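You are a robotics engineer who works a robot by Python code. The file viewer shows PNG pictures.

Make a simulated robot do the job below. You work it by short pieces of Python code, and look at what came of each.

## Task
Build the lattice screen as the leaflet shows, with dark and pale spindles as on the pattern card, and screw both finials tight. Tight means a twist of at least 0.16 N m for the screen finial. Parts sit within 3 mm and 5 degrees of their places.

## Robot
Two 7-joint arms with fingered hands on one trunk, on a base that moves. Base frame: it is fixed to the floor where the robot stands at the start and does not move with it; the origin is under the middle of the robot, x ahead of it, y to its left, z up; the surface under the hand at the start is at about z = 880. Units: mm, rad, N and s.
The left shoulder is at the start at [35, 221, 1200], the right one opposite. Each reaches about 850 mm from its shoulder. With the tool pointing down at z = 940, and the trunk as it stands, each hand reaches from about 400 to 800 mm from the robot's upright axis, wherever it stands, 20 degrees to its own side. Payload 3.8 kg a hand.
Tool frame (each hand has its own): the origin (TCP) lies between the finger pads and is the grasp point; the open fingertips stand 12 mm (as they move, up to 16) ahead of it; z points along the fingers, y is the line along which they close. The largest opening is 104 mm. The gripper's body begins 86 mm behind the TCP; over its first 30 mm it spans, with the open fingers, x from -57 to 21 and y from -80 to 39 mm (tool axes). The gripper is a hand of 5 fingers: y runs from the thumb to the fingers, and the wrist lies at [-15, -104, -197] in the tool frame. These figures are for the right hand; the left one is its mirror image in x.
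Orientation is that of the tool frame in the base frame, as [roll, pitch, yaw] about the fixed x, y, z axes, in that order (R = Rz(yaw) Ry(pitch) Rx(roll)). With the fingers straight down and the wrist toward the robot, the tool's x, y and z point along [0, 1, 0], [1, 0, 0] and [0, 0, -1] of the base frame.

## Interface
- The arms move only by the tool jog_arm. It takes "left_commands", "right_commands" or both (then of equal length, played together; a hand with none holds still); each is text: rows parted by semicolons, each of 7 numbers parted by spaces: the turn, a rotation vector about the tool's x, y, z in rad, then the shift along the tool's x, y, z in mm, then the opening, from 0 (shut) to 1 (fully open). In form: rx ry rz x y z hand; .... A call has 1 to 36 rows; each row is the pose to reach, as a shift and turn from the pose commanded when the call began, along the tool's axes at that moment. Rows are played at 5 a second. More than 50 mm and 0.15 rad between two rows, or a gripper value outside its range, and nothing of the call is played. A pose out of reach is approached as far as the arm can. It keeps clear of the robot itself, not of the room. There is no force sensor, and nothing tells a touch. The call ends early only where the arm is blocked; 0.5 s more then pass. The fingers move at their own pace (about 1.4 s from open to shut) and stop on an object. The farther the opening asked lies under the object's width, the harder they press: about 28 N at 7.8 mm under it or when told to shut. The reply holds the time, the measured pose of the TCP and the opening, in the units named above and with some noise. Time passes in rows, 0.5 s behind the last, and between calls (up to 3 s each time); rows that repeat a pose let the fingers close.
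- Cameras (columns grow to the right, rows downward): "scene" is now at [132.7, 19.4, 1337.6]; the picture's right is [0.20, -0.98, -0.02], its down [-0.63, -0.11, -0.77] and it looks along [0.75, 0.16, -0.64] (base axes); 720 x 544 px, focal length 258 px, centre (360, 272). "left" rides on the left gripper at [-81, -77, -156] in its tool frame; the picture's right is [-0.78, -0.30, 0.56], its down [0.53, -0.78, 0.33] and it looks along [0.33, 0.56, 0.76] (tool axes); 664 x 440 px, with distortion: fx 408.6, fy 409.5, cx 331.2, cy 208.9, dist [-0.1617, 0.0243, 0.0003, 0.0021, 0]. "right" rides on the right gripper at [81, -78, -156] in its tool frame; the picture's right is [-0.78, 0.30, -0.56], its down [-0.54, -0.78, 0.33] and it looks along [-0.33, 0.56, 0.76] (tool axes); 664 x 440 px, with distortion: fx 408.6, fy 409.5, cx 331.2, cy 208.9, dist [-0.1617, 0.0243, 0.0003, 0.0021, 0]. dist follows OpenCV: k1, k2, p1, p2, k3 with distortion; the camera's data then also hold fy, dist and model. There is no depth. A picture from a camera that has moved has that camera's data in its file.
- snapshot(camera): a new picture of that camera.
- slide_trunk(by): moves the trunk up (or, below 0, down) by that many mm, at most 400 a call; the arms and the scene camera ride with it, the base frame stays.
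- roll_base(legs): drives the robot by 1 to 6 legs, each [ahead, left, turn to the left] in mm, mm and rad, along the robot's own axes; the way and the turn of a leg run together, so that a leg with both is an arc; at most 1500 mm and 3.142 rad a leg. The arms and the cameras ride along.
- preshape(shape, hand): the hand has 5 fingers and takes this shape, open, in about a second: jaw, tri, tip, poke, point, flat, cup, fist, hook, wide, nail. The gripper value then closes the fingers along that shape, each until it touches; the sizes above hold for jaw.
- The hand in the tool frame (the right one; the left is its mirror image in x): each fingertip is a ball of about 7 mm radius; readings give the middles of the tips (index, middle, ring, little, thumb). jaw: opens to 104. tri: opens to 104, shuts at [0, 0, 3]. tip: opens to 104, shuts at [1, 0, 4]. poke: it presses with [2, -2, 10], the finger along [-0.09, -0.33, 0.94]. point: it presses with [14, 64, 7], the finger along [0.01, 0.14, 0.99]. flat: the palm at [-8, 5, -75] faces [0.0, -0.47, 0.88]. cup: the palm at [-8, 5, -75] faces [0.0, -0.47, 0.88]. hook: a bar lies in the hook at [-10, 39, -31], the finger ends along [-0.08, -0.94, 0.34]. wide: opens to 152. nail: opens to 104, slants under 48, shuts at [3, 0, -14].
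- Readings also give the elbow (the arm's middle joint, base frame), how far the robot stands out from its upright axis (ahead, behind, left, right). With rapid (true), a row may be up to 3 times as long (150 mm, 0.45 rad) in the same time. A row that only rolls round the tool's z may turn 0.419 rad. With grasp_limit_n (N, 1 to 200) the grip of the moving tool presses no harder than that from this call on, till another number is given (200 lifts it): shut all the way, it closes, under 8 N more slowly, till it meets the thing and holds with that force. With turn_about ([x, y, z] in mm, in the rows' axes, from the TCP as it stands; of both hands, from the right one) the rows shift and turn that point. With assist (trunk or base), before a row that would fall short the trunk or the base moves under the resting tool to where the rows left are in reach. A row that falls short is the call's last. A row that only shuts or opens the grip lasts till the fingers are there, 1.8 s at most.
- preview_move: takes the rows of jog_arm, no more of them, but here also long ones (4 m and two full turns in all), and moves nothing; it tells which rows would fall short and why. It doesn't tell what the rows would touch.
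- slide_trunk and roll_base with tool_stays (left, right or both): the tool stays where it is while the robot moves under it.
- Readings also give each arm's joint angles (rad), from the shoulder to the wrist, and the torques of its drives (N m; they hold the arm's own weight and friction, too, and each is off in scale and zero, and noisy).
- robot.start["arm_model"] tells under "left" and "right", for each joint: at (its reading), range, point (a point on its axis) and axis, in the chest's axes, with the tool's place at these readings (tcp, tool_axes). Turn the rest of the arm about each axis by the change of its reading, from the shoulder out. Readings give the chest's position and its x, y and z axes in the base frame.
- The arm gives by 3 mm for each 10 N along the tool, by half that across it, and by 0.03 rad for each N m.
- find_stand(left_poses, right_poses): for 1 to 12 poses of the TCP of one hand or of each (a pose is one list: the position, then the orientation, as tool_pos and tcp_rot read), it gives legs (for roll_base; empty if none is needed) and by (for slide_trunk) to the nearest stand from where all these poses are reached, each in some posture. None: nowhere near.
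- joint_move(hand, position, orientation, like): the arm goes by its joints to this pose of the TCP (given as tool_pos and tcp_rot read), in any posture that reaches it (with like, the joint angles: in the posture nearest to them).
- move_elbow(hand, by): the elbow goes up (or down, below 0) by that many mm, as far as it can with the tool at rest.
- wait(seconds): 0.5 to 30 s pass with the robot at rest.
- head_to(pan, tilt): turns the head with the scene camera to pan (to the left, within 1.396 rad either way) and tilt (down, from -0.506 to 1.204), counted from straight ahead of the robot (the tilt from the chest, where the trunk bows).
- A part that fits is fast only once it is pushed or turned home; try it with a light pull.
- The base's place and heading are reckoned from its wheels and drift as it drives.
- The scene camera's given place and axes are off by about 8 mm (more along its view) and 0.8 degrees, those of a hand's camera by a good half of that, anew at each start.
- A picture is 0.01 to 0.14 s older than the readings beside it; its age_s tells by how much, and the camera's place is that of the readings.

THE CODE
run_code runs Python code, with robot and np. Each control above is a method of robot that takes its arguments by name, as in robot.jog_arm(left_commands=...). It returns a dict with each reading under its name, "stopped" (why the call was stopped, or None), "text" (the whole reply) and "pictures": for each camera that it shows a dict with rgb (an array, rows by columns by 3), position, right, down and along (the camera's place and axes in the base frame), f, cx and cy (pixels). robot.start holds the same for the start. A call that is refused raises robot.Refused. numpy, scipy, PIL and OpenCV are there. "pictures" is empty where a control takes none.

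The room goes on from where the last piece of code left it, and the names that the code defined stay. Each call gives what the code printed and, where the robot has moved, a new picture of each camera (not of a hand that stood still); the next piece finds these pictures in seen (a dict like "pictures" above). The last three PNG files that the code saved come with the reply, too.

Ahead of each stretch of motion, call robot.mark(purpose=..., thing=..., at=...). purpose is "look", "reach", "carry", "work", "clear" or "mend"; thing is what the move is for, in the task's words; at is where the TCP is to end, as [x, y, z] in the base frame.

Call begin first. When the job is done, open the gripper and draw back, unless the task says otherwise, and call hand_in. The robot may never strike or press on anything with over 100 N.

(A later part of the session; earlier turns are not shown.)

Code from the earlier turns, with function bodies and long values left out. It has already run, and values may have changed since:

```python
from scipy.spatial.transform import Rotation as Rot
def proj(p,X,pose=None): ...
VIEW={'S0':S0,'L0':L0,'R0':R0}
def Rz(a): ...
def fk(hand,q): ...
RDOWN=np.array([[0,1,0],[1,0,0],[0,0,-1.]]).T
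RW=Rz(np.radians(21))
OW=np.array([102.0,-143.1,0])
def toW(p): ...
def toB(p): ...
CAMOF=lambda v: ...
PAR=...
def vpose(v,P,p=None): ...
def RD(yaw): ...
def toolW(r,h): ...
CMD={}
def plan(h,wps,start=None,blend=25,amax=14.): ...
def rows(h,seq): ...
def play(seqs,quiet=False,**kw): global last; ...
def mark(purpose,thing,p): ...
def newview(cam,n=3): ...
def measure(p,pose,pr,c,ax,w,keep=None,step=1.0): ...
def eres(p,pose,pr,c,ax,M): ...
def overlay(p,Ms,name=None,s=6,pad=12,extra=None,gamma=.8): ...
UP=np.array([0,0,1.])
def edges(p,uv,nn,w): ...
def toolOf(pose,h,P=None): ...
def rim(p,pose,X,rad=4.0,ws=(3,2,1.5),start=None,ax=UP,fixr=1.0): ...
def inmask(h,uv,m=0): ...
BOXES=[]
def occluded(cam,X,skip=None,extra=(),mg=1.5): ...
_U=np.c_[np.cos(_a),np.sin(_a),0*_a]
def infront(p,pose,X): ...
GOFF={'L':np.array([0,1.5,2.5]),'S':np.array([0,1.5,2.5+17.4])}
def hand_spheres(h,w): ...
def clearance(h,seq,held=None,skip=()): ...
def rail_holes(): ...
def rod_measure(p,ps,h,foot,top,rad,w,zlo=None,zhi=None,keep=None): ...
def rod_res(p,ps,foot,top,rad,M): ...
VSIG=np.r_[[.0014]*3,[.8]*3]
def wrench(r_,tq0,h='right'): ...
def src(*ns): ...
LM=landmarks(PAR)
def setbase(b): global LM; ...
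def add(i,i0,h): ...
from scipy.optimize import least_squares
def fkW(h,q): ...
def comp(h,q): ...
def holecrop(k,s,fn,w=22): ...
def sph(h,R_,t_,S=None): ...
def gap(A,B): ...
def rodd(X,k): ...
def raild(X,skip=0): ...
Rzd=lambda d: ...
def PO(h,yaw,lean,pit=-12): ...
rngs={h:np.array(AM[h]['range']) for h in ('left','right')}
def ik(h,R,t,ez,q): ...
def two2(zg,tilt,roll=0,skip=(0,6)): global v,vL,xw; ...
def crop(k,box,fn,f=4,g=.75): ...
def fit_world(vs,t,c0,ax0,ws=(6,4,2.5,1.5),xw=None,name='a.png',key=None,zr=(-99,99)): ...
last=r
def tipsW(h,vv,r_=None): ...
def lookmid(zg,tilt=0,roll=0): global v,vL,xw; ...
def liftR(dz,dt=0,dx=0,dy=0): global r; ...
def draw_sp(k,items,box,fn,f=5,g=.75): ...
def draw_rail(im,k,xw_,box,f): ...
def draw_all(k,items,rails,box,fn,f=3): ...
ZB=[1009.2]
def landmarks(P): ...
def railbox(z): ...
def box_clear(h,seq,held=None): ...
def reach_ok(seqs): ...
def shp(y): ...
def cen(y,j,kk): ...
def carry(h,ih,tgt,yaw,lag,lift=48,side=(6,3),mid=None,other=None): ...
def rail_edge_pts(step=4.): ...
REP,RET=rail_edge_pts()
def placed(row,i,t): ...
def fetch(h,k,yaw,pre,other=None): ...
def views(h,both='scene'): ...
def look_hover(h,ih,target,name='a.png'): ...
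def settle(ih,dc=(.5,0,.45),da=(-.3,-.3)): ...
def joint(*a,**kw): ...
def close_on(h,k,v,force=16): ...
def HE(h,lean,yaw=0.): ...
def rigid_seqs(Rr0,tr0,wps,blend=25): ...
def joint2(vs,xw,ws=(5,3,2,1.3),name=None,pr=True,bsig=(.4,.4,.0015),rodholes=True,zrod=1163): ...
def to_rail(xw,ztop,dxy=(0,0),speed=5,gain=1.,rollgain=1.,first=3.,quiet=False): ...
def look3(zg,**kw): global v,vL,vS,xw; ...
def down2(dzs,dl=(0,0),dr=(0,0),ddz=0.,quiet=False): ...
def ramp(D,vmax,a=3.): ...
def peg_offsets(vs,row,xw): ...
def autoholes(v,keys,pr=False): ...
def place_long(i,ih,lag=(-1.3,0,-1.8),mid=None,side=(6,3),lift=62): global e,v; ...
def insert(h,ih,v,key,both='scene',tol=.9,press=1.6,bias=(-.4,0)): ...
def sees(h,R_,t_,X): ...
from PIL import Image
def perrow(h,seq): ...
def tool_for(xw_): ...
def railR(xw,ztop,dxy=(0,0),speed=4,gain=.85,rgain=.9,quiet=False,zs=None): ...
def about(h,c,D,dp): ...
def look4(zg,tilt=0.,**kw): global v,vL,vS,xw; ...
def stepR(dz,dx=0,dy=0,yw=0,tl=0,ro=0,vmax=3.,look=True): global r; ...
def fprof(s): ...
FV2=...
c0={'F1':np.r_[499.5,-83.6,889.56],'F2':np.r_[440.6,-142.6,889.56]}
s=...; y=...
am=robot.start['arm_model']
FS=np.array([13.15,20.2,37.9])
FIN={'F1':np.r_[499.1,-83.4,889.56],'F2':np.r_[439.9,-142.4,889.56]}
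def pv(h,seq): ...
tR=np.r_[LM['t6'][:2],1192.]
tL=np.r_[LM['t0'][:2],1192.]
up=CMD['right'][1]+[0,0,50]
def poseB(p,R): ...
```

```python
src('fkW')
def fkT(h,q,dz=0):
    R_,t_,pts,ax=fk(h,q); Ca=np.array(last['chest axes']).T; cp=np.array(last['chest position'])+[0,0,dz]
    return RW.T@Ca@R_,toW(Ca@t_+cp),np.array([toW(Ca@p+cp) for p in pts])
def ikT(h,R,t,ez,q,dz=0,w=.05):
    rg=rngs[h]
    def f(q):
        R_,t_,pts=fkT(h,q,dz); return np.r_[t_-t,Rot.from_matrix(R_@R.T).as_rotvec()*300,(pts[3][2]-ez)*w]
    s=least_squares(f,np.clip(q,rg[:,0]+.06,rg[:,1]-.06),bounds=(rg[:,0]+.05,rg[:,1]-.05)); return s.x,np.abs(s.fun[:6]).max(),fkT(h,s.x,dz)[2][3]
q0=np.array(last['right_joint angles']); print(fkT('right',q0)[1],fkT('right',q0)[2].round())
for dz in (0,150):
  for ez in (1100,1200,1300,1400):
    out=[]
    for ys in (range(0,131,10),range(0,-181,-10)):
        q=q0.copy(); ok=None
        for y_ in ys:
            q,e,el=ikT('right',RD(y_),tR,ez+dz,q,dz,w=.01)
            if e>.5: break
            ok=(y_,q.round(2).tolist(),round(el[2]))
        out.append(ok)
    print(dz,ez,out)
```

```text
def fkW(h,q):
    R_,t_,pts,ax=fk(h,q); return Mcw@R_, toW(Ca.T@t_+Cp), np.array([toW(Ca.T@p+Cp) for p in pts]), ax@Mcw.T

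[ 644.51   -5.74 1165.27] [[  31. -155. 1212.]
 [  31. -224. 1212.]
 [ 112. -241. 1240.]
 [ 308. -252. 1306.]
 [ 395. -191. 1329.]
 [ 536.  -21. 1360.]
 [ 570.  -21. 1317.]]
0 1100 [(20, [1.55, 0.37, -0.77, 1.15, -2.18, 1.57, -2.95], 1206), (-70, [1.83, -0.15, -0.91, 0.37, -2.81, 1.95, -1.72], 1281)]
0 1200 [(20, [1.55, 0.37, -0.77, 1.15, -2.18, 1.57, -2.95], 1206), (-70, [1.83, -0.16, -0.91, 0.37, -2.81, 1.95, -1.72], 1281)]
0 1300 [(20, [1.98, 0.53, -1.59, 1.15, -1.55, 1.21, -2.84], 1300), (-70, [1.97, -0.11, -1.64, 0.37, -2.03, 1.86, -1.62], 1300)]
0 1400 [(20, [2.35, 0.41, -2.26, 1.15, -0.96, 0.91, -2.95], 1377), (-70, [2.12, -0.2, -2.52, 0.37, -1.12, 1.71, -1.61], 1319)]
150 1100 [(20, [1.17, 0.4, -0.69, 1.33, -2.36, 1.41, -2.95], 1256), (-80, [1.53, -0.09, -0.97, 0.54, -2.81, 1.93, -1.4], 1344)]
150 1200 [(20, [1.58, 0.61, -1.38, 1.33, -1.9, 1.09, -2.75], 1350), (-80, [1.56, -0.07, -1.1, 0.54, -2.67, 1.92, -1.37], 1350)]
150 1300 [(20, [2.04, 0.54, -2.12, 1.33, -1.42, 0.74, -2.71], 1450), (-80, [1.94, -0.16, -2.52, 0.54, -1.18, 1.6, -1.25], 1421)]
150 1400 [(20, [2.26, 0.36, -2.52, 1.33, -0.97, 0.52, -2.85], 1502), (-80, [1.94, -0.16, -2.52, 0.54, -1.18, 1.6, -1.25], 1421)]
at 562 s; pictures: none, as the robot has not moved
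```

```python
print(robot.start['arm_model']['left']['at'],robot.start['arm_model']['left']['range'])
def flip(q):
    q=q.copy(); q[4]+=-np.pi*np.sign(q[4]); q[5]*=-1; q[6]+=-np.pi*np.sign(q[6]); return q
for h in('right','left'):
  q0=np.array(last[h+'_joint angles'])
  for nm,qq in(('same',q0),('flip',flip(q0))):
    for tn,tp in(('R rod',tR),('L rod',tL)):
      for dz in (0,150):
        out=[]
        for ys in (range(0,181,5),range(0,-181,-5)):
            q=qq.copy(); ok=None
            for y_ in ys:
                q,e,el=ikT(h,RD(y_),tp,1280+dz*.6,q,dz,w=.01)
                if e>.5: break
                ok=(y_,q.round(2).tolist(),round(el[2]))
            out.append(ok)
        print(h,nm,tn,dz,out)
```

```text
[1.43501, 0.87773, -0.67562, 2.0375, 1.16099, -1.91899, 0.84509] [[-1.15192, 2.96706], [-0.40143, 2.56563], [-2.56563, 2.56563], [0.03491, 2.51327], [-2.86234, 2.86234], [-2.00713, 2.00713], [-3.00197, 3.00197]]
right same R rod 0 [(20, [1.89, 0.52, -1.42, 1.15, -1.68, 1.28, -2.84], 1280), (-70, [1.83, -0.16, -0.91, 0.37, -2.81, 1.95, -1.72], 1281)]
right same R rod 150 [(25, [1.67, 0.62, -1.53, 1.31, -1.74, 1.0, -2.86], 1370), (-85, [1.62, -0.22, -0.96, 0.23, -2.81, 1.85, -1.38], 1372)]
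right same L rod 0 [None, None]
right same L rod 150 [(35, [1.67, -0.13, -1.49, 0.65, -1.74, 1.0, -2.94], 1370), (-5, [1.66, -0.33, -1.45, 0.5, -2.19, 1.25, -2.16], 1370)]
right flip R rod 0 [(70, [1.83, 0.19, -1.02, 0.4, 1.64, -1.6, -0.95], 1280), (-70, [1.82, -0.17, -0.85, 0.36, 0.26, -1.95, 1.41], 1280)]
right flip R rod 150 [(85, [1.64, 0.17, -1.27, 0.3, 1.92, -1.52, -1.36], 1370), (-85, [1.58, -0.33, -0.0, 0.21, -0.67, -1.82, 1.67], 1372)]
right flip L rod 0 [None, None]
right flip L rod 150 [(50, [1.66, -0.21, -1.43, 0.43, 1.62, -1.02, -0.28], 1370), (-5, [1.66, -0.33, -1.45, 0.49, 0.95, -1.25, 0.98], 1370)]
left same R rod 0 [None, None]
left same R rod 150 [(5, [1.67, -0.31, -1.46, 0.53, 0.96, -1.26, 1.0], 1370), (-55, [1.65, -0.24, -1.36, 0.35, 1.63, -1.05, -0.43], 1370)]
left same L rod 0 [(70, [1.82, -0.16, -0.85, 0.36, 0.27, -1.95, 1.42], 1280), (-70, [1.84, 0.22, -1.11, 0.43, 1.73, -1.58, -0.93], 1280)]
left same L rod 150 [(85, [1.62, -0.24, -0.85, 0.2, 0.22, -1.84, 1.75], 1374), (-85, [1.66, 0.21, -1.38, 0.36, 2.02, -1.49, -1.34], 1370)]
left flip R rod 0 [None, None]
left flip R rod 150 [(5, [1.67, -0.31, -1.47, 0.53, -2.18, 1.26, -2.14], 1370), (-35, [1.67, -0.11, -1.49, 0.68, -1.75, 1.0, -2.91], 1370)]
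left flip L rod 0 [(70, [1.83, -0.15, -0.91, 0.37, -2.81, 1.95, -1.71], 1281), (-25, [1.89, 0.53, -1.42, 1.13, -1.62, 1.27, -2.95], 1280)]
left flip L rod 150 [(85, [1.63, -0.23, -0.96, 0.21, -2.81, 1.84, -1.37], 1373), (-25, [1.67, 0.63, -1.53, 1.31, -1.74, 1.01, -2.84], 1370)]
at 562 s; pictures: none, as the robot has not moved
```

```python
BOXES.append(railbox(1169.2)); ZB[0]=1169.2
Rc,tc=CMD['right']; GZ=14.5; FOFF=np.array([0,1.2,GZ])   # finial's bottom centre in the tool
def fin_grasp(n,R): return FIN[n]-R@FOFF
Rg=RD(0); pF=fin_grasp('F2',Rg)
s0=(Rc,tc,44/104)
wps=[(tc+[0,0,40],RD(0),44,20),(np.r_[560,-35,1208.],RD(0),46,38),(np.r_[455,-130,1060.],RD(0),48,46),(pF+[0,0,70],Rg,48,44),(pF+[0,0,27],Rg,48,20)]
seq=plan('right',wps,start=s0,blend=30); print(len(seq),perrow('right',seq)); box_clear('right',seq[1:]); clearance('right',tuple(seq))
rel=[(tc,Rc,28/104),(tc,Rc,44/104)]
print(reach_ok({'right':rel+seq+[(pF,Rg,.4)]}))
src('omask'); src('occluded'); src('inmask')
```

```text
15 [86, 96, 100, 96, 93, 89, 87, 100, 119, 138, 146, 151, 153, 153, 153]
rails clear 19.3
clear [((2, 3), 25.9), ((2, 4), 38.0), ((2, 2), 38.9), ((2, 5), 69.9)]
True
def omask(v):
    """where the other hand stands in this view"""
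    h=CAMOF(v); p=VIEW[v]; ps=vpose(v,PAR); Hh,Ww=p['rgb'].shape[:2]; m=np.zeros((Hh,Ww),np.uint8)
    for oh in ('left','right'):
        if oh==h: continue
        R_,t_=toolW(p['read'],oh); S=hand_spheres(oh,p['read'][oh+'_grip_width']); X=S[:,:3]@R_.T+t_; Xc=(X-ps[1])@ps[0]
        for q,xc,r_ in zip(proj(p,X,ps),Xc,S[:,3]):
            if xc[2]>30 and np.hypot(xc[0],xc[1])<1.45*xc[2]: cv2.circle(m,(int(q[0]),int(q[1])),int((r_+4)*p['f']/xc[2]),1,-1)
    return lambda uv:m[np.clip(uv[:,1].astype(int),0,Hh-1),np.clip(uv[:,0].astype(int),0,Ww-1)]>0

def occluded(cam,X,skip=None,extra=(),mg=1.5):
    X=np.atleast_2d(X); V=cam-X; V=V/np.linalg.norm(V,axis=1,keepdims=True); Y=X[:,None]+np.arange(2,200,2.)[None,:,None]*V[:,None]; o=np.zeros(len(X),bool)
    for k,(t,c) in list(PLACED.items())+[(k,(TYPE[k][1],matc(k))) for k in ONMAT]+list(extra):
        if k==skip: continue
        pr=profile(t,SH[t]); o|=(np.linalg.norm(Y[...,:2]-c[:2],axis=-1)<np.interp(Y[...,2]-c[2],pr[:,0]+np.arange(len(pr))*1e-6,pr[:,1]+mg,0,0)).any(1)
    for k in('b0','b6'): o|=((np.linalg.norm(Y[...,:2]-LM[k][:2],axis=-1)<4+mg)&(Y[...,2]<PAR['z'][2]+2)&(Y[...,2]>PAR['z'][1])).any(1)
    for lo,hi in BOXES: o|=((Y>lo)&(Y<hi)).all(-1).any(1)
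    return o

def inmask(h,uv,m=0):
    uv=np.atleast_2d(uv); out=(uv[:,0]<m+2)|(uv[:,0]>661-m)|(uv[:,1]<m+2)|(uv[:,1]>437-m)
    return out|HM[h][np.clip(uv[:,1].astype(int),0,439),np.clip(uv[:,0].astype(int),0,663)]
at 562 s; pictures: scene
```

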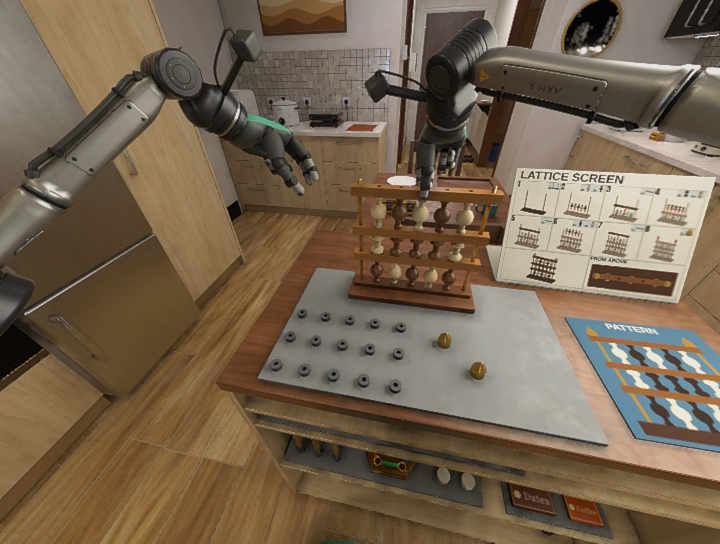

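```python
mark('clear','third rail',tc+[0,0,40]); play({'right':rel},quiet=True)
mark('reach','first finial',pF)
r=play({'right':seq})
v=newview('right',4); vS=newview('scene',4); vL=newview('left',4)
crop(vS,(335,150,525,330),'/tmp/a.png',5)
```

```text
right at [ 438.   -140.61  930.9 ] err [-0.7   1.79 -0.16] rot [ 0.23  0.15 -0.08] w 47.6 q [ 1.72  0.97 -1.94  2.25 -2.4   1.18 -1.64]
at 568 s; pictures: scene, right, a.png
```

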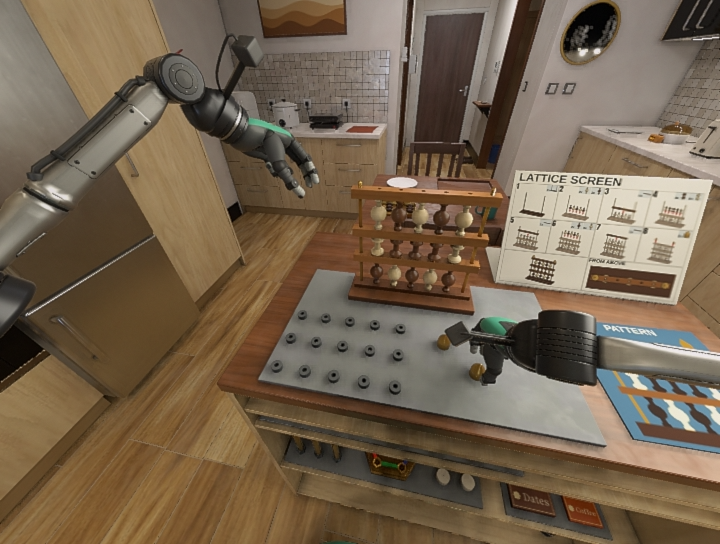

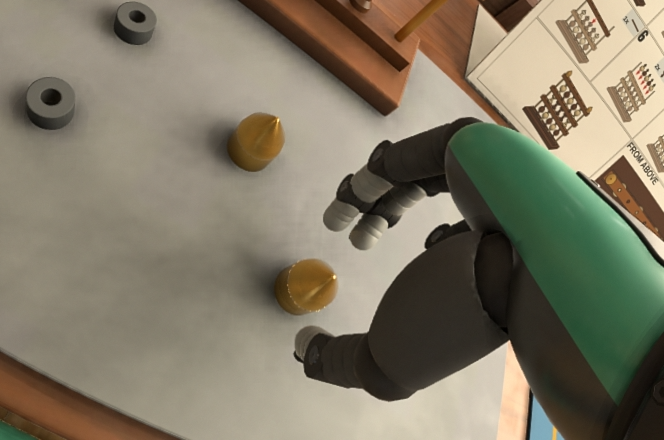

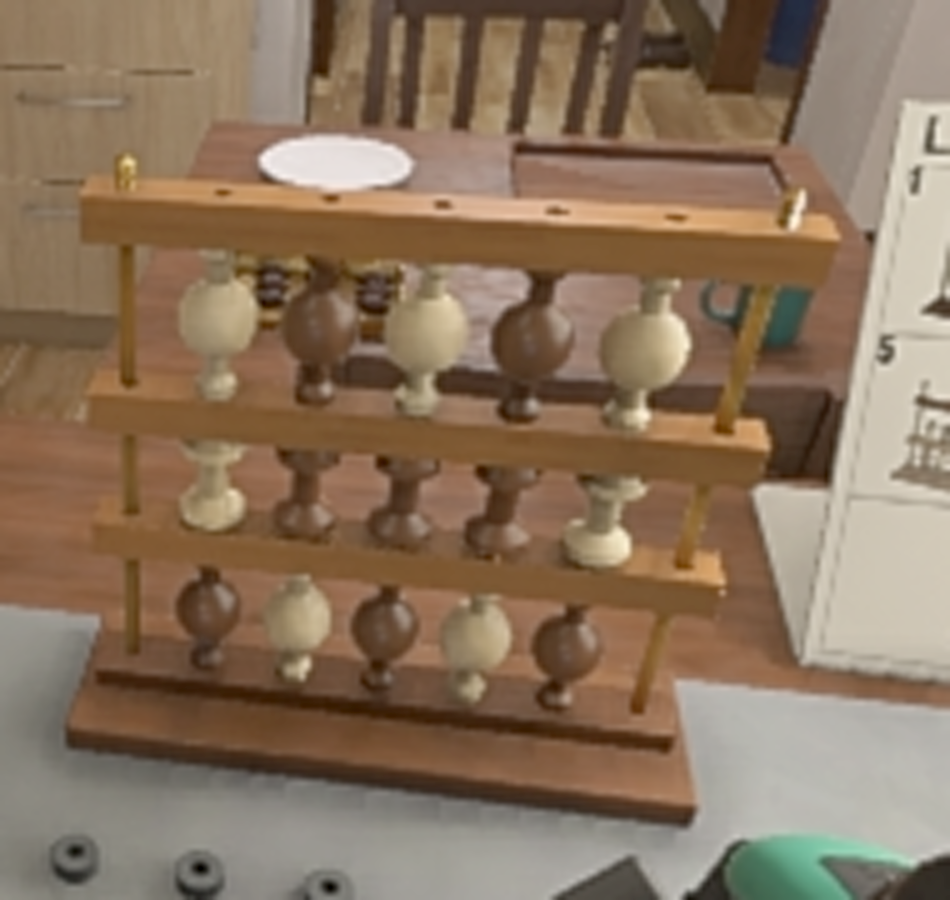

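```python
def loc_fin(k,names,shape=False,fn=None):
    global FS
    p=VIEW[k]; h=CAMOF(k); Rr,tr=toolW(p['read'],h); x=np.r_[np.zeros(6),FS,np.zeros(2*len(names))]
    ps=lambda x:vpose(k,{'m'+k[0]:PAR['m'+k[0]],'v'+k:x[:6]}); cc=lambda x,j:FIN[names[j]]+np.r_[x[9+2*j:11+2*j],0]
    for w in (7,4,2.5,1.5,1.3):
        Ms=[measure(p,ps(x),fprof(x[6:9]),cc(x,j),UP,w,lambda X,uv,z:~inmask(h,uv),.8) for j in range(len(names))]
        def f(x):
            P_=ps(x); sc=.4*max(1,w/2); e=np.concatenate([eres(p,P_,fprof(x[6:9]),cc(x,j),UP,M) for j,M in enumerate(Ms)])
            return np.r_[np.sign(e)*np.sqrt(np.log1p((e/sc)**2))*.5,x[:6]/VSIG,(x[6:9]-FS)/(np.array([.2,.8,.8]) if shape else .01),x[9:]/.6]
        s=least_squares(f,x,x_scale='jac'); x=s.x
    PAR['v'+k]=x[:6]; R,t=toolOf(ps(x),h); Rc,tc=p['cmd'][h]
    print('shape',x[6:9],'off',x[9:],'dv',np.degrees(x[:3]),x[3:6],'\n tool-cmd',t-tc,np.degrees(Rot.from_matrix(R@Rc.T).as_rotvec()),'finial in tool',R.T@(cc(x,0)-t))
    if shape: FS=x[6:9].copy()
    if fn: overlay(p,Ms,fn,5)
    return R,t,cc(x,0)
print(VSIG)
R_,t_,cF=loc_fin(v,['F2','F1'],shape=True,fn='/tmp/a.png')
```

```text
[0.  0.  0.  0.8 0.8 0.8]
shape [13.3  19.89 37.85] off [ 0.19  0.04 -0.12 -0.11] dv [-0.01 -0.01  0.  ] [-0.19  0.08 -0.03] 
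 tool-cmd [-1.07  0.73 -0.67] [ 0.2   0.17 -0.16] finial in tool [-0.82  2.58 40.82]
at 568 s; pictures: a.png
```

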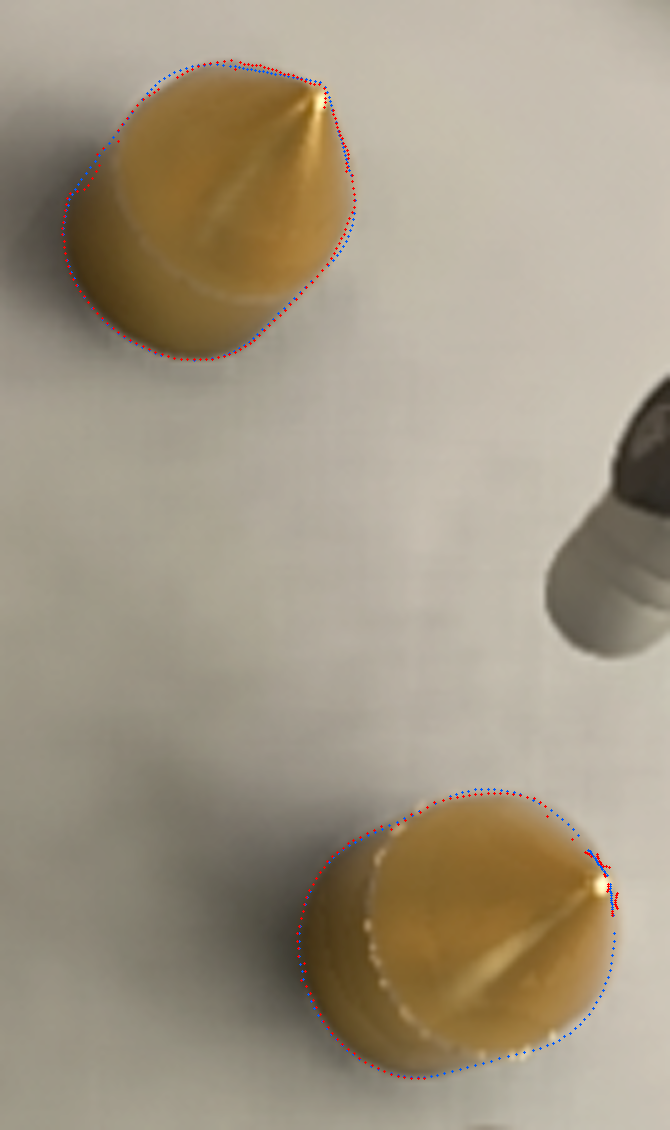

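```python
Rc,tc=CMD['right']; d=R_@(R_.T@(cF-t_)-FOFF); pg=tc+d+[0,0,.3]
Rg=Rot.from_rotvec(-0.8*Rot.from_matrix(R_@RD(0).T).as_rotvec()).as_matrix()@Rc
seq=[(tc+(pg-tc)*np.array([min(1,u*2),min(1,u*2),u]),Rg,o/104) for u,o in((.3,46),(.68,43),(.93,39),(1,34),(1,29))]+[(pg,Rg,0)]
r=play({'right':seq},grasp_limit_n=18)
v=newview('right',4); print(np.array(r['right_fingertips'])[[0,1,4]])
R_,t_,cF=loc_fin(v,['F2','F1'],fn='/tmp/a.png')
```

```text
right at [ 439.43 -141.37  902.5 ] err [-0.57  1.77 -2.54] rot [ 0.39  0.28 -0.21] w 23.7 q [ 1.66  0.95 -1.97  2.21 -2.48  1.15 -1.6 ]
[[  9.1  18.2   3.2]
 [ -9.2  19.7   3.1]
 [  1.1 -13.7   2.1]]
shape [13.3  19.89 37.85] off [ 1.69  0.54 -1.09 -0.03] dv [-0.05  0.01  0.03] [ 0.29  1.37 -0.16] 
 tool-cmd [-0.17  2.06 -1.99] [ 0.42  0.22 -0.3 ] finial in tool [-0.84  1.79 13.48]
at 570 s; pictures: scene, right, a.png
```

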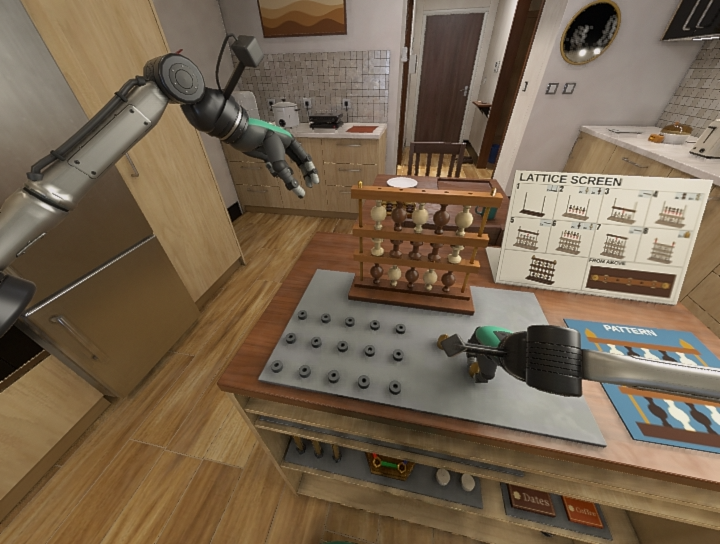

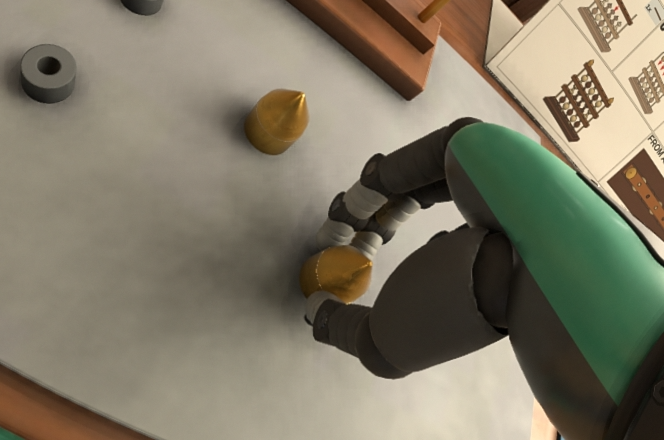

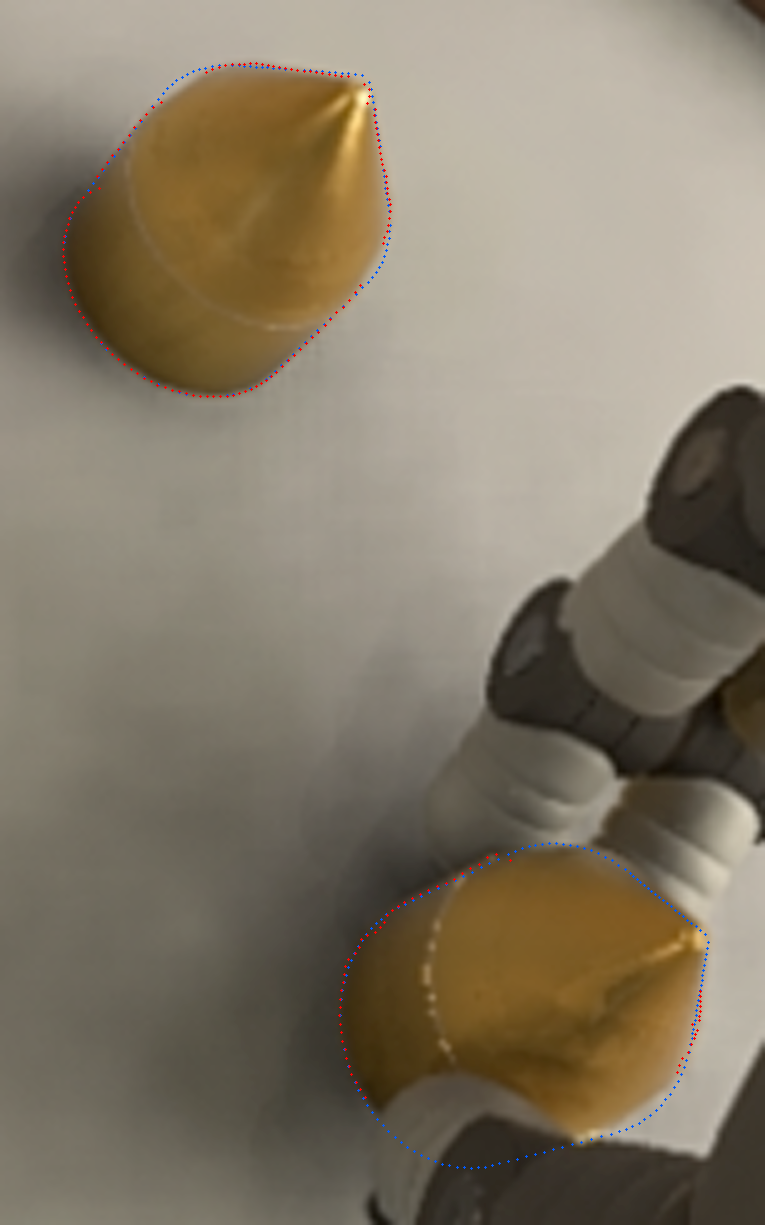

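```python
mark('carry','first finial',np.r_[LM['t6'][:2],1196.])
before={h:toolW(last,h) for h in('left','right')}
r=robot.slide_trunk(by=150); print(r['stopped']); last=r
for h in('left','right'):
    R,t=toolW(r,h); print(h,t-before[h][1],np.degrees(Rot.from_matrix(R@before[h][0].T).as_rotvec()),r[h+'_joint angles'],r[h+'_grip_width'])
print(r['chest position'],r['chest axes'],r['trunk travel left (down, up)'])
```

```text
None
left [  0.52   0.23 149.6 ] [-0.34  0.21 -0.12] [1.166, 0.724, -0.504, 1.454, 1.215, -1.473, 0.604] 45.4
right [  0.91  -0.99 150.8 ] [ 0.11 -0.35 -0.  ] [1.271, 0.965, -1.625, 2.136, -2.524, 1.215, -1.773] 23.1
[74.5, -156.6, 1369.3] [[0.9357, 0.3527, -0.0017], [-0.3527, 0.9357, 0.0], [0.0016, 0.0006, 1.0]] [-438.0, 19.0]
at 572 s; pictures: scene, right, left
```

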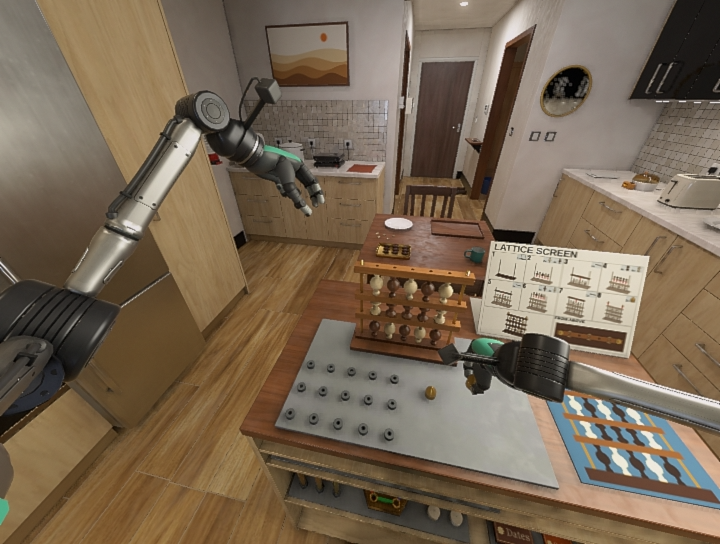

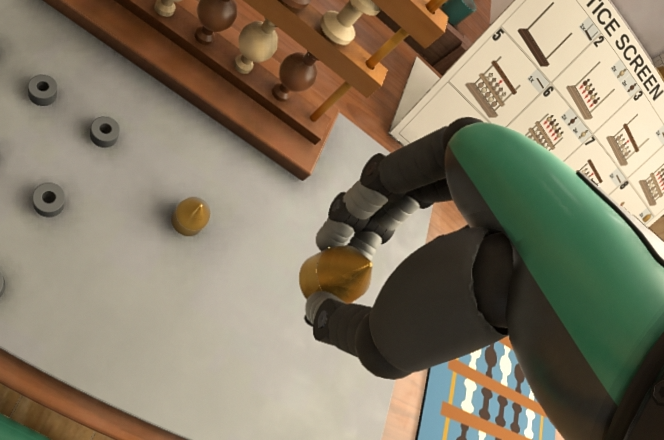

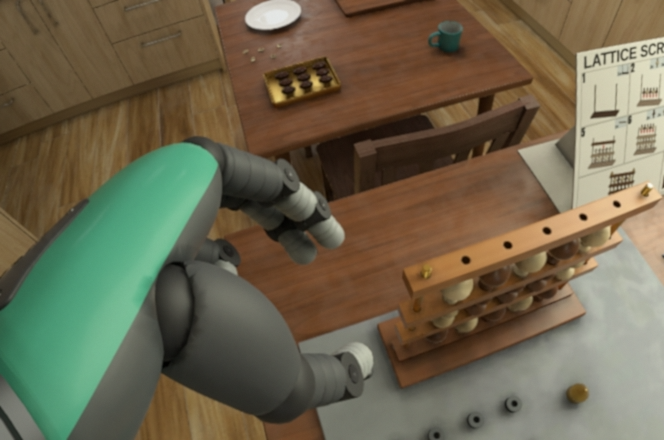

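```python
for h in('left','right'): CMD[h]=(CMD[h][0],CMD[h][1]+[0,0,150]); print(h,toolW(last,h)[1]-CMD[h][1],np.degrees(Rot.from_matrix(toolW(last,h)[0]@CMD[h][0].T).as_rotvec()))
up=np.r_[540,-135,1215.]
for ys in ([15,20,24,28,32,36],[15,0,-20,-40,-50,-60,-65,-70,-75,-80,-85]):
    print(ys, pv('right',[(up,RD(10),0)]+[(tR,RD(y_),0) for y_ in ys])[:260]); print()
for ys in ([0,-30,-50,-60,-65,-70,-75,-80,-85],[0,30,50,60,65,70,75,80,85]):
    print(ys, pv('left',[(tL+[0,40,50],RD(0),.4)]+[(tL,RD(y_),.4) for y_ in ys])[:260]); print()
```

```text
left [-1.39  0.47 -2.5 ] [ 0.03  0.18 -0.24]
right [ 0.33  0.78 -1.74] [ 0.5  -0.07 -0.21]
[15, 20, 24, 28, 32, 36] right hand would fall short: row 6, 7 (row 6: joint 7 at its end (1 is at the shoulder); short by 0.0 mm and 0.07 rad; another posture of the arm reaches the last pose; with assist the robot looks for a place from which the rows are in reach)
right fingertips 

[15, 0, -20, -40, -50, -60, -65, -70, -75, -80, -85] right hand would fall short: row 11, 12 (row 11: the arm is stretched; short by 2.0 mm and 0.087 rad; no clear posture reaches the last pose from here; it does with the base 100.0 mm ahead and 0.0 to the left; it does with the tool turned by [0.489, -0.175, 0.

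[0, -30, -50, -60, -65, -70, -75, -80, -85] left hand would fall short: row 9, 10 (row 9: the arm is stretched; short by 1.0 mm and 0.07 rad; no clear posture reaches the last pose from here; it does with the base 100.0 mm ahead and 0.0 to the left; it does with the tool turned by [0.489, -0.175, 0.0] r

[0, 30, 50, 60, 65, 70, 75, 80, 85] left hand would fall short: row 9, 10 (row 9: the arm is stretched; short by 1.0 mm and 0.07 rad; no clear posture reaches the last pose from here; it does with the base 100.0 mm ahead and 0.0 to the left; it does with the tool turned by [0.14, -0.506, 0.0] ra
at 572 s; pictures: scene
```

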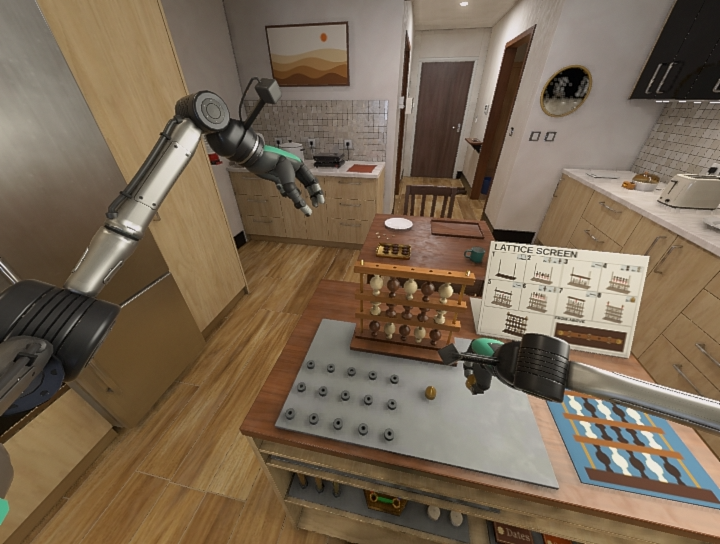

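```python
fo={'right':np.array([-.9,2.2,13.4])}
Rh=RD(24); ph=LM['t6']+[0,0,8]-Rh@fo['right']
wps=[(np.r_[520,-140,1205.],RD(12),0,42),(ph+[-25,0,12],Rh,0,34),(ph,Rh,0,12)]
seq=plan('right',wps,blend=40); print(len(seq),perrow('right',seq),[round(p[2]) for p,R,o in seq],[round(p[0]) for p,R,o in seq]); box_clear('right',seq)
assert reach_ok({'right':seq})
r=play({'right':seq})
v=newview('right',6); vS=newview('scene',8); vL=newview('left',6)
crop(vS,(440,225,510,295),'/tmp/a.png',10); crop(vL,(590,130,664,230),'/tmp/b.png',8)
```

```text
12 [153, 143, 127, 108, 94, 81, 56, 30, 20, 16, 14, 16] [1063, 1082, 1113, 1148, 1182, 1202, 1209, 1212, 1214, 1211, 1206, 1203] [444, 455, 471, 490, 509, 533, 563, 594, 615, 626, 637, 644]
rails clear 23.9
right at [ 643.75 -132.29 1200.8 ] err [ 0.18 -0.01 -1.98] rot [0.3  0.03 0.05] w 23.1 q [ 1.52  0.56 -1.39  1.19 -1.8   1.06 -2.92]
at 575 s; pictures: scene, right, a.png, b.png
```

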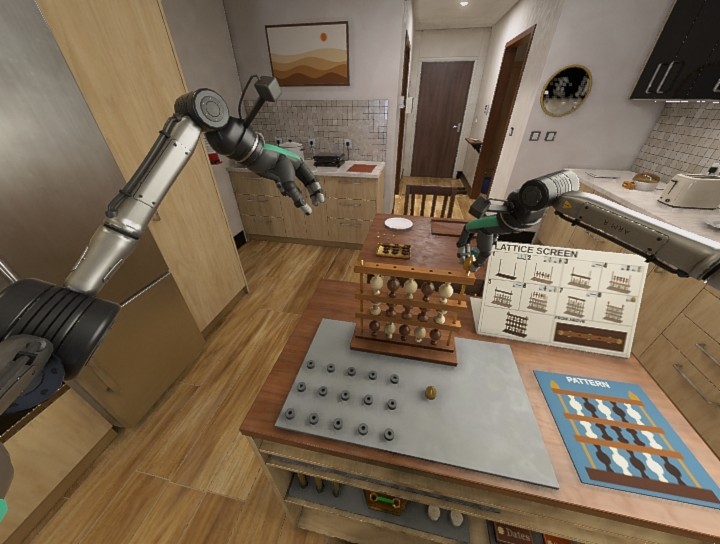

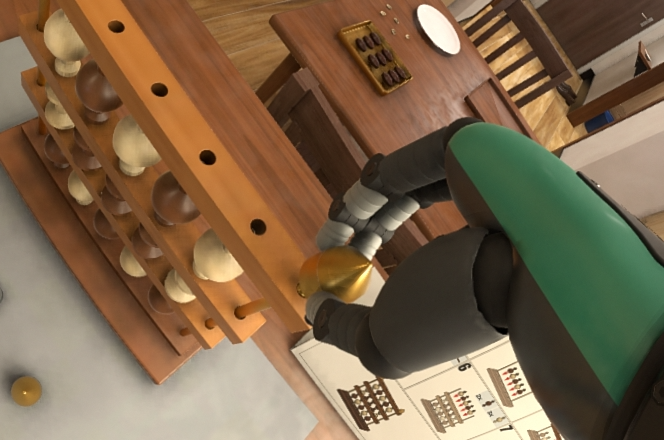

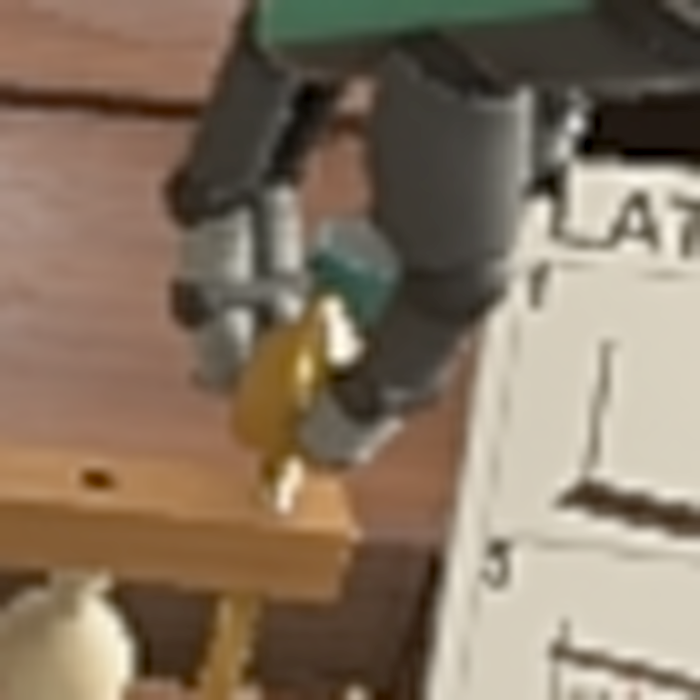

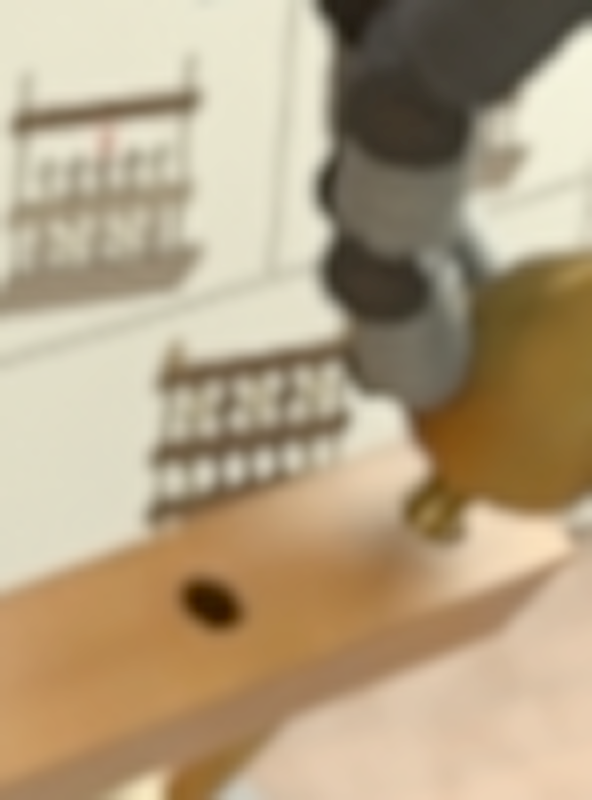

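```python
def hand_occ(k,X,mg=1.5,P_=None):
    p=VIEW[k]; cam=(P_ or vpose(k,PAR))[1]; D=X-cam; L=np.linalg.norm(D,axis=1); U=D/L[:,None]; o=np.zeros(len(X),bool)
    for h in('left','right'):
        R_,t_=toolOf(P_ or vpose(k,PAR),h) if CAMOF(k)==h else toolW(p['read'],h)
        S=hand_spheres(h,p['read'][h+'_grip_width']); S=S[:-5] if CAMOF(k)==h else S
        C=S[:,:3]@R_.T+t_-cam; a=U@C.T; d=np.sqrt(np.maximum((C**2).sum(1)[None]-a*a,0))
        o|=((d<S[None,:,3]+mg)&(a<L[:,None]+3)&(a>20)).any(1)
    return o
def axis2(a): return Rot.from_rotvec([a[0],a[1],0]).apply(UP)
def fin_occ(cam,X,c,mg=1.5):
    V=cam-X; V=V/np.linalg.norm(V,axis=1,keepdims=True); Y=X[:,None]+np.arange(0,150,1.5)[None,:,None]*V[:,None]; pr=fprof(FS)
    return (np.linalg.norm(Y[...,:2]-c[:2],axis=-1)<np.interp(Y[...,2]-c[2],pr[:,0],pr[:,1]+mg,0,0)).any(1)
Z3=[1169.2]; RO3=np.array([-.4,-.3,0.]); DONEF={}
def joint3(vs,xf,rod,ws=(5,3,2,1.3),name=None,pr=True,fsig=(4,4,4,.04,.04),bsig=(.6,.6,.003),tie=None):
    nv=len(vs)
    for k in vs: PAR.setdefault('v'+k,np.zeros(6))
    x=np.r_[PAR['b'],RO3,np.concatenate([PAR['v'+k] for k in vs]),xf]; x0=x.copy(); o0=6+6*nv; RH=rail_holes()
    ps=lambda x,j:vpose(vs[j],{'m'+vs[j][0]:PAR['m'+vs[j][0]],'v'+vs[j]:x[6+6*j:12+6*j]})
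    lm=lambda x:landmarks({**PAR,'b':x[:3]})
    def rf(x,wh):
        b=x[:3]+(x[3:6] if wh==3 else PAR['Bo']); return Rz(b[2]+np.pi/2)@RDOWN,np.r_[b[:2],Z3[0] if wh==3 else 1079.4]
    for it,w in enumerate(ws):
        L=lm(x); Er=[];Ro=[];Ho=[];Fi=[]; cf=x[o0:o0+3]
        for j,k in enumerate(vs):
            p=VIEW[k]; P_=ps(x,j); hh=CAMOF(k); w_=w*(.6 if hh=='scene' else 1); cam=P_[1]
            def hid(X,uv):
                o=hand_occ(k,X,4,P_)|fin_occ(cam,X,cf,2.5)
                for c_ in DONEF.values(): o|=fin_occ(cam,X,c_,2.5)
                return o|(inmask(hh,uv) if hh!='scene' else False)
            for wh in (3,2):
                Ra,ta=rf(x,wh); X=REP@Ra.T+ta; idx=np.where(infront(p,P_,X))[0]
                if not len(idx): continue
                uv=proj(p,X[idx],P_); V=cam-X[idx]; V/=np.linalg.norm(V,axis=1,keepdims=True)
                kk=~hid(X[idx],uv)&~occluded(cam,X[idx]+V*3,None,mg=3); idx=idx[kk]; uv=uv[kk]
                if len(idx)>3:
                    tg=proj(p,X[idx]+.1*RET[idx]@Ra.T,P_)-uv; nn=np.c_[tg[:,1],-tg[:,0]]; nn/=np.linalg.norm(nn,axis=1,keepdims=True); off,g=edges(p,uv,nn,w_); kk=g>1.5
                    Er.append((j,wh,dict(i=idx[kk],m=(uv+nn*off[:,None])[kk],n=nn[kk],uv=uv)))
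            for i in '06':
                def kp(X,uv):
                    V=cam-X; V/=np.linalg.norm(V,axis=1,keepdims=True); return ~hid(X,uv)&~occluded(cam,X+V*12,None,mg=2)
                M=rod_measure(p,P_,hh,L['b'+i],L['t'+i],3.9,w_,zlo=925,zhi=1147,keep=kp)
                if M: Ro.append((j,i,M))
            if hh!='scene':
                Rm,tm=rf(x,3)
                for i in range(1,6):
                    X=tm+Rm@RH[i]
                    if not infront(p,P_,X)[0] or (cam-X)[2]<.5*np.linalg.norm(cam-X): continue
                    if hid(X+7*_U,proj(p,X+7*_U,P_)).any(): continue
                    c_,rad,e,M=rim(p,P_,X,rad=4.38,ws=(max(w,2.),1.8,1.3),fixr=5)
                    if e<.35: Ho.append((j,i,c_,M))
            if infront(p,P_,cf)[0] or infront(p,P_,cf+[0,0,10])[0]:
                Wd,Hh=p['rgb'].shape[1],p['rgb'].shape[0]
                M=measure(p,P_,fprof(FS),cf,axis2(x[o0+3:]),w_,lambda X,uv,z:~hand_occ(k,X,1.5,P_)&(uv[:,0]>3)&(uv[:,0]<Wd-4)&(uv[:,1]>3)&(uv[:,1]<Hh-4),.8 if np.linalg.norm(cam-cf)<300 else 1.6)
                if len(M['m'])>4: Fi.append((j,M))
        def f(x):
            L=lm(x); F={3:rf(x,3),2:rf(x,2)}; sc=.4*max(1,w/2); P_=[ps(x,j) for j in range(nv)]; rob=lambda e,wt:np.sign(e)*np.sqrt(np.log1p((e/sc)**2))*wt
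            r_=[(x[:3]-x0[:3])/bsig,(x[3:6]-x0[3:6])/[.25,.25,.0015],(x[o0:]-x0[o0:])/fsig]
            for j,k in enumerate(vs):
                r_.append(x[6+6*j:12+6*j]/VSIG)
                if tie and CAMOF(k)==tie[0]:
                    R_,t_=toolOf(P_[j],tie[0]); r_.append((R_.T@(x[o0:o0+3]-t_)-tie[1])/tie[2])
            for j,wh,M in Er: r_.append(rob(((proj(VIEW[vs[j]],REP[M['i']]@F[wh][0].T+F[wh][1],P_[j])-M['m'])*M['n']).sum(1),.5))
            for j,i,M in Ro: r_.append(rob(rod_res(VIEW[vs[j]],P_[j],L['b'+i],L['t'+i],3.9,M),.5))
            for j,i,c_,M in Ho: r_.append((proj(VIEW[vs[j]],F[3][1]+F[3][0]@RH[i],P_[j])[0]-c_)/.2)
            for j,M in Fi: r_.append(rob(eres(VIEW[vs[j]],P_[j],fprof(FS),x[o0:o0+3],axis2(x[o0+3:]),M),.5))
            return np.concatenate(r_)
        s=least_squares(f,x,x_scale='jac',loss='soft_l1',f_scale=3,max_nfev=12); x=s.x
    setbase(x[:3]); RO3[:]=x[3:6]
    for j,k in enumerate(vs): PAR['v'+k]=x[6+6*j:12+6*j]
    xf=x[o0:].copy(); C=np.linalg.inv(s.jac.T@s.jac); sd=np.sqrt(np.diag(C))
    if pr:
        print('base',x[:2],np.degrees(x[2]).round(2),'rail3 off',x[3:5])
        for j,k in enumerate(vs): print('  ',k,'edges',[(wh,len(M['i'])) for j_,wh,M in Er if j_==j],'rods',[(i,len(M['z'])) for j_,i,M in Ro if j_==j],'holes',[i for j_,i,c_,M in Ho if j_==j],'fin',[len(M['m']) for j_,M in Fi if j_==j],'dv',np.degrees(x[6+6*j:9+6*j]),x[9+6*j:12+6*j])
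    print('finial bottom - rod top',xf[:3]-LM[rod],'over rail %.2f'%(xf[2]-Z3[0]),'tilt',np.degrees(xf[3:]),'sd',sd[o0:o0+3],np.degrees(sd[o0+3:]))
    for j,k in enumerate(vs):
        if CAMOF(k)==('right' if rod=='t6' else 'left'):
            R_,t_=toolOf(ps(x,j),CAMOF(k)); Rc,tc=VIEW[k]['cmd'][CAMOF(k)]; print('   in tool',R_.T@(xf[:3]-t_),'tool-cmd',t_-tc,np.degrees(Rot.from_matrix(R_@Rc.T).as_rotvec()))
    if name:
        ims=[]
        for j,k in enumerate(vs):
            Ms=[M for j_,M in Fi if j_==j]
            if Ms:
                im=overlay(VIEW[k],Ms,None,6 if np.linalg.norm(ps(x,j)[1]-xf[:3])<300 else 14,pad=12); ims.append(im)
        hh=max(i.shape[0] for i in ims); Image.fromarray(np.hstack([np.pad(i,((0,hh-i.shape[0]),(0,0),(0,0))) for i in ims])).save(name)
    return xf
R_,t_=toolW(last,'right'); xf=np.r_[t_+R_@fo['right'],0,0]
xf=joint3([v,vS,vL],xf,'t6',ws=(7,5,3,2,1.3),name='/tmp/a.png',tie=('right',fo['right'],np.array([1.5,1.5,1.])))
```

```text
base [646.67  -4.13] -90.32 rail3 off [-0.41 -0.23]
   R151 edges [(3, 146), (2, 152)] rods [('0', 30), ('6', 42)] holes [2, 3, 4, 5] fin [94] dv [ 0.    0.04 -0.01] [-0.44  0.19 -0.09]
   S76 edges [(3, 214), (2, 152)] rods [('0', 112), ('6', 113)] holes [] fin [50] dv [ 0.01 -0.02  0.02] [-0.02 -0.12  0.51]
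   L171 edges [(3, 206), (2, 142)] rods [('0', 17), ('6', 35)] holes [1, 2, 3, 4, 5] fin [21] dv [-0.01  0.01 -0.  ] [ 0.37 -0.71 -0.5 ]
finial bottom - rod top [-0.08  0.06  5.21] over rail 17.39 tilt [0.61 0.47] sd [0.52 0.43 0.4 ] [0.48 0.66]
   in tool [-0.7   2.13 13.62] tool-cmd [ 0.05 -0.02 -2.57] [ 0.34 -0.05  0.1 ]
at 575 s; pictures: a.png
```

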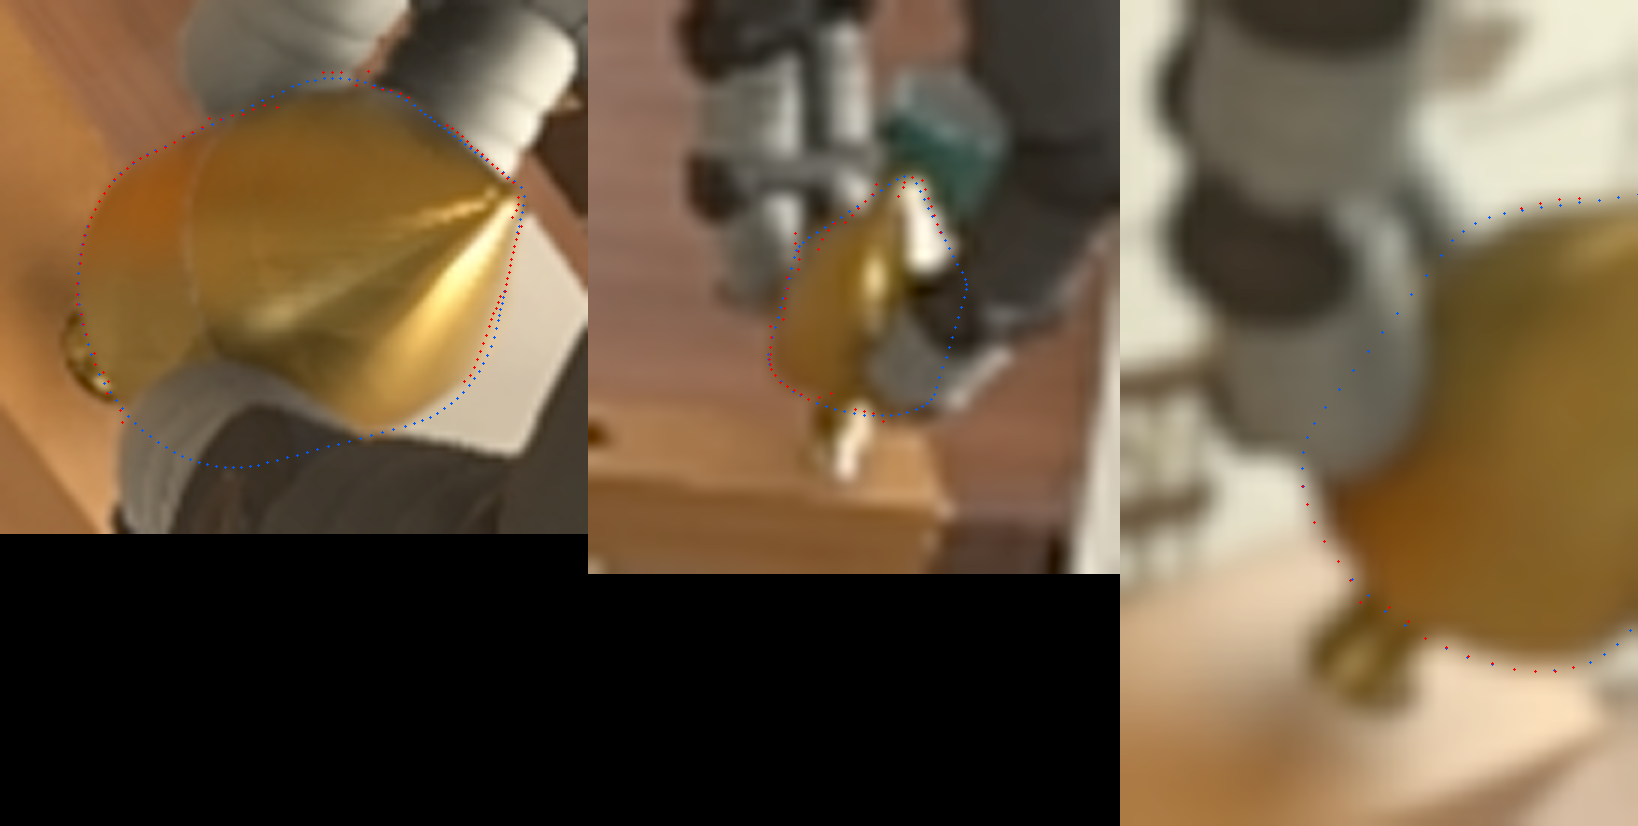

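```python
fo['right']=np.array([-.7,2.1,13.6])
def lookF(h,dz=None,tie=True,name='/tmp/a.png',ws=(5,3,2,1.3),cams=('right','scene','left'),n=5,tiesig=(1.5,1.5,1.5)):
    global xf,FVS
    FVS=[newview(c,n) for c in cams]; rod='t6' if h=='right' else 't0'
    if tie:
        R_,t_=toolW(last,h); g=np.r_[(t_+R_@fo[h]+np.r_[LM[rod][:2],(t_+R_@fo[h])[2]])/2,0,0]
    else: g=np.r_[LM[rod][:2],xf[2]+(dz or 0),0,0]
    xf=joint3(FVS,g,rod,ws=ws,name=name,tie=(h,fo[h],np.array(tiesig)) if tie else None)
    print('   tips',np.array(last[h+'_fingertips'])[[0,1,4]].tolist(),'tq',last[h+'_joint torques'])
tq0=np.array(last['right_joint torques']); print(tq0)
mark('work','first finial',LM['t6']+[0,0,2])
Rc,tc=CMD['right']
r=play({'right':[(tc+[0.15,0,-z],Rc,0) for z in (2,4,5.5,7,8.5)]}); wrench(r,tq0); lookF('right')
```

```text
[23.31  1.4   9.8   0.26 -0.38 -0.79  0.07]
right at [ 642.9  -132.28 1192.4 ] err [-0.83 -0.   -1.88] rot [ 0.37  0.   -0.01] w 23.1 q [ 1.51  0.56 -1.39  1.19 -1.81  1.05 -2.91]
hand exerts F [-0.39  1.17  0.61] M [-0.15 -0.05 -0.09] sd [1.48 0.88 0.88 0.2  0.27 0.12]
base [646.57  -4.17] -90.35 rail3 off [-0.38 -0.18]
   R152 edges [(3, 133), (2, 147)] rods [('0', 26), ('6', 50)] holes [2, 3, 4, 5] fin [96] dv [ 0.03  0.02 -0.06] [-0.93  0.06  0.04]
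   S77 edges [(3, 205), (2, 148)] rods [('0', 109), ('6', 115)] holes [] fin [42] dv [ 0.01 -0.02  0.03] [-0.01 -0.06  0.56]
   L172 edges [(3, 205), (2, 146)] rods [('0', 19), ('6', 35)] holes [1, 2, 3, 4, 5] fin [30] dv [-0.01  0.03  0.01] [ 0.34 -0.72 -0.4 ]
finial bottom - rod top [ 0.01  0.15 -2.36] over rail 9.82 tilt [0.25 0.09] sd [0.51 0.44 0.45] [0.56 0.67]
   in tool [-0.8   2.25 13.62] tool-cmd [-0.34  0.08 -1.65] [ 0.26 -0.1   0.02]
   tips [[9.1, 18.2, 3.2], [-8.2, 18.7, 2.9], [1.1, -13.7, 2.1]] tq [23.59, 0.53, 10.1, 0.85, -0.37, -0.86, 0.1]
at 576 s; pictures: scene, right, a.png
```

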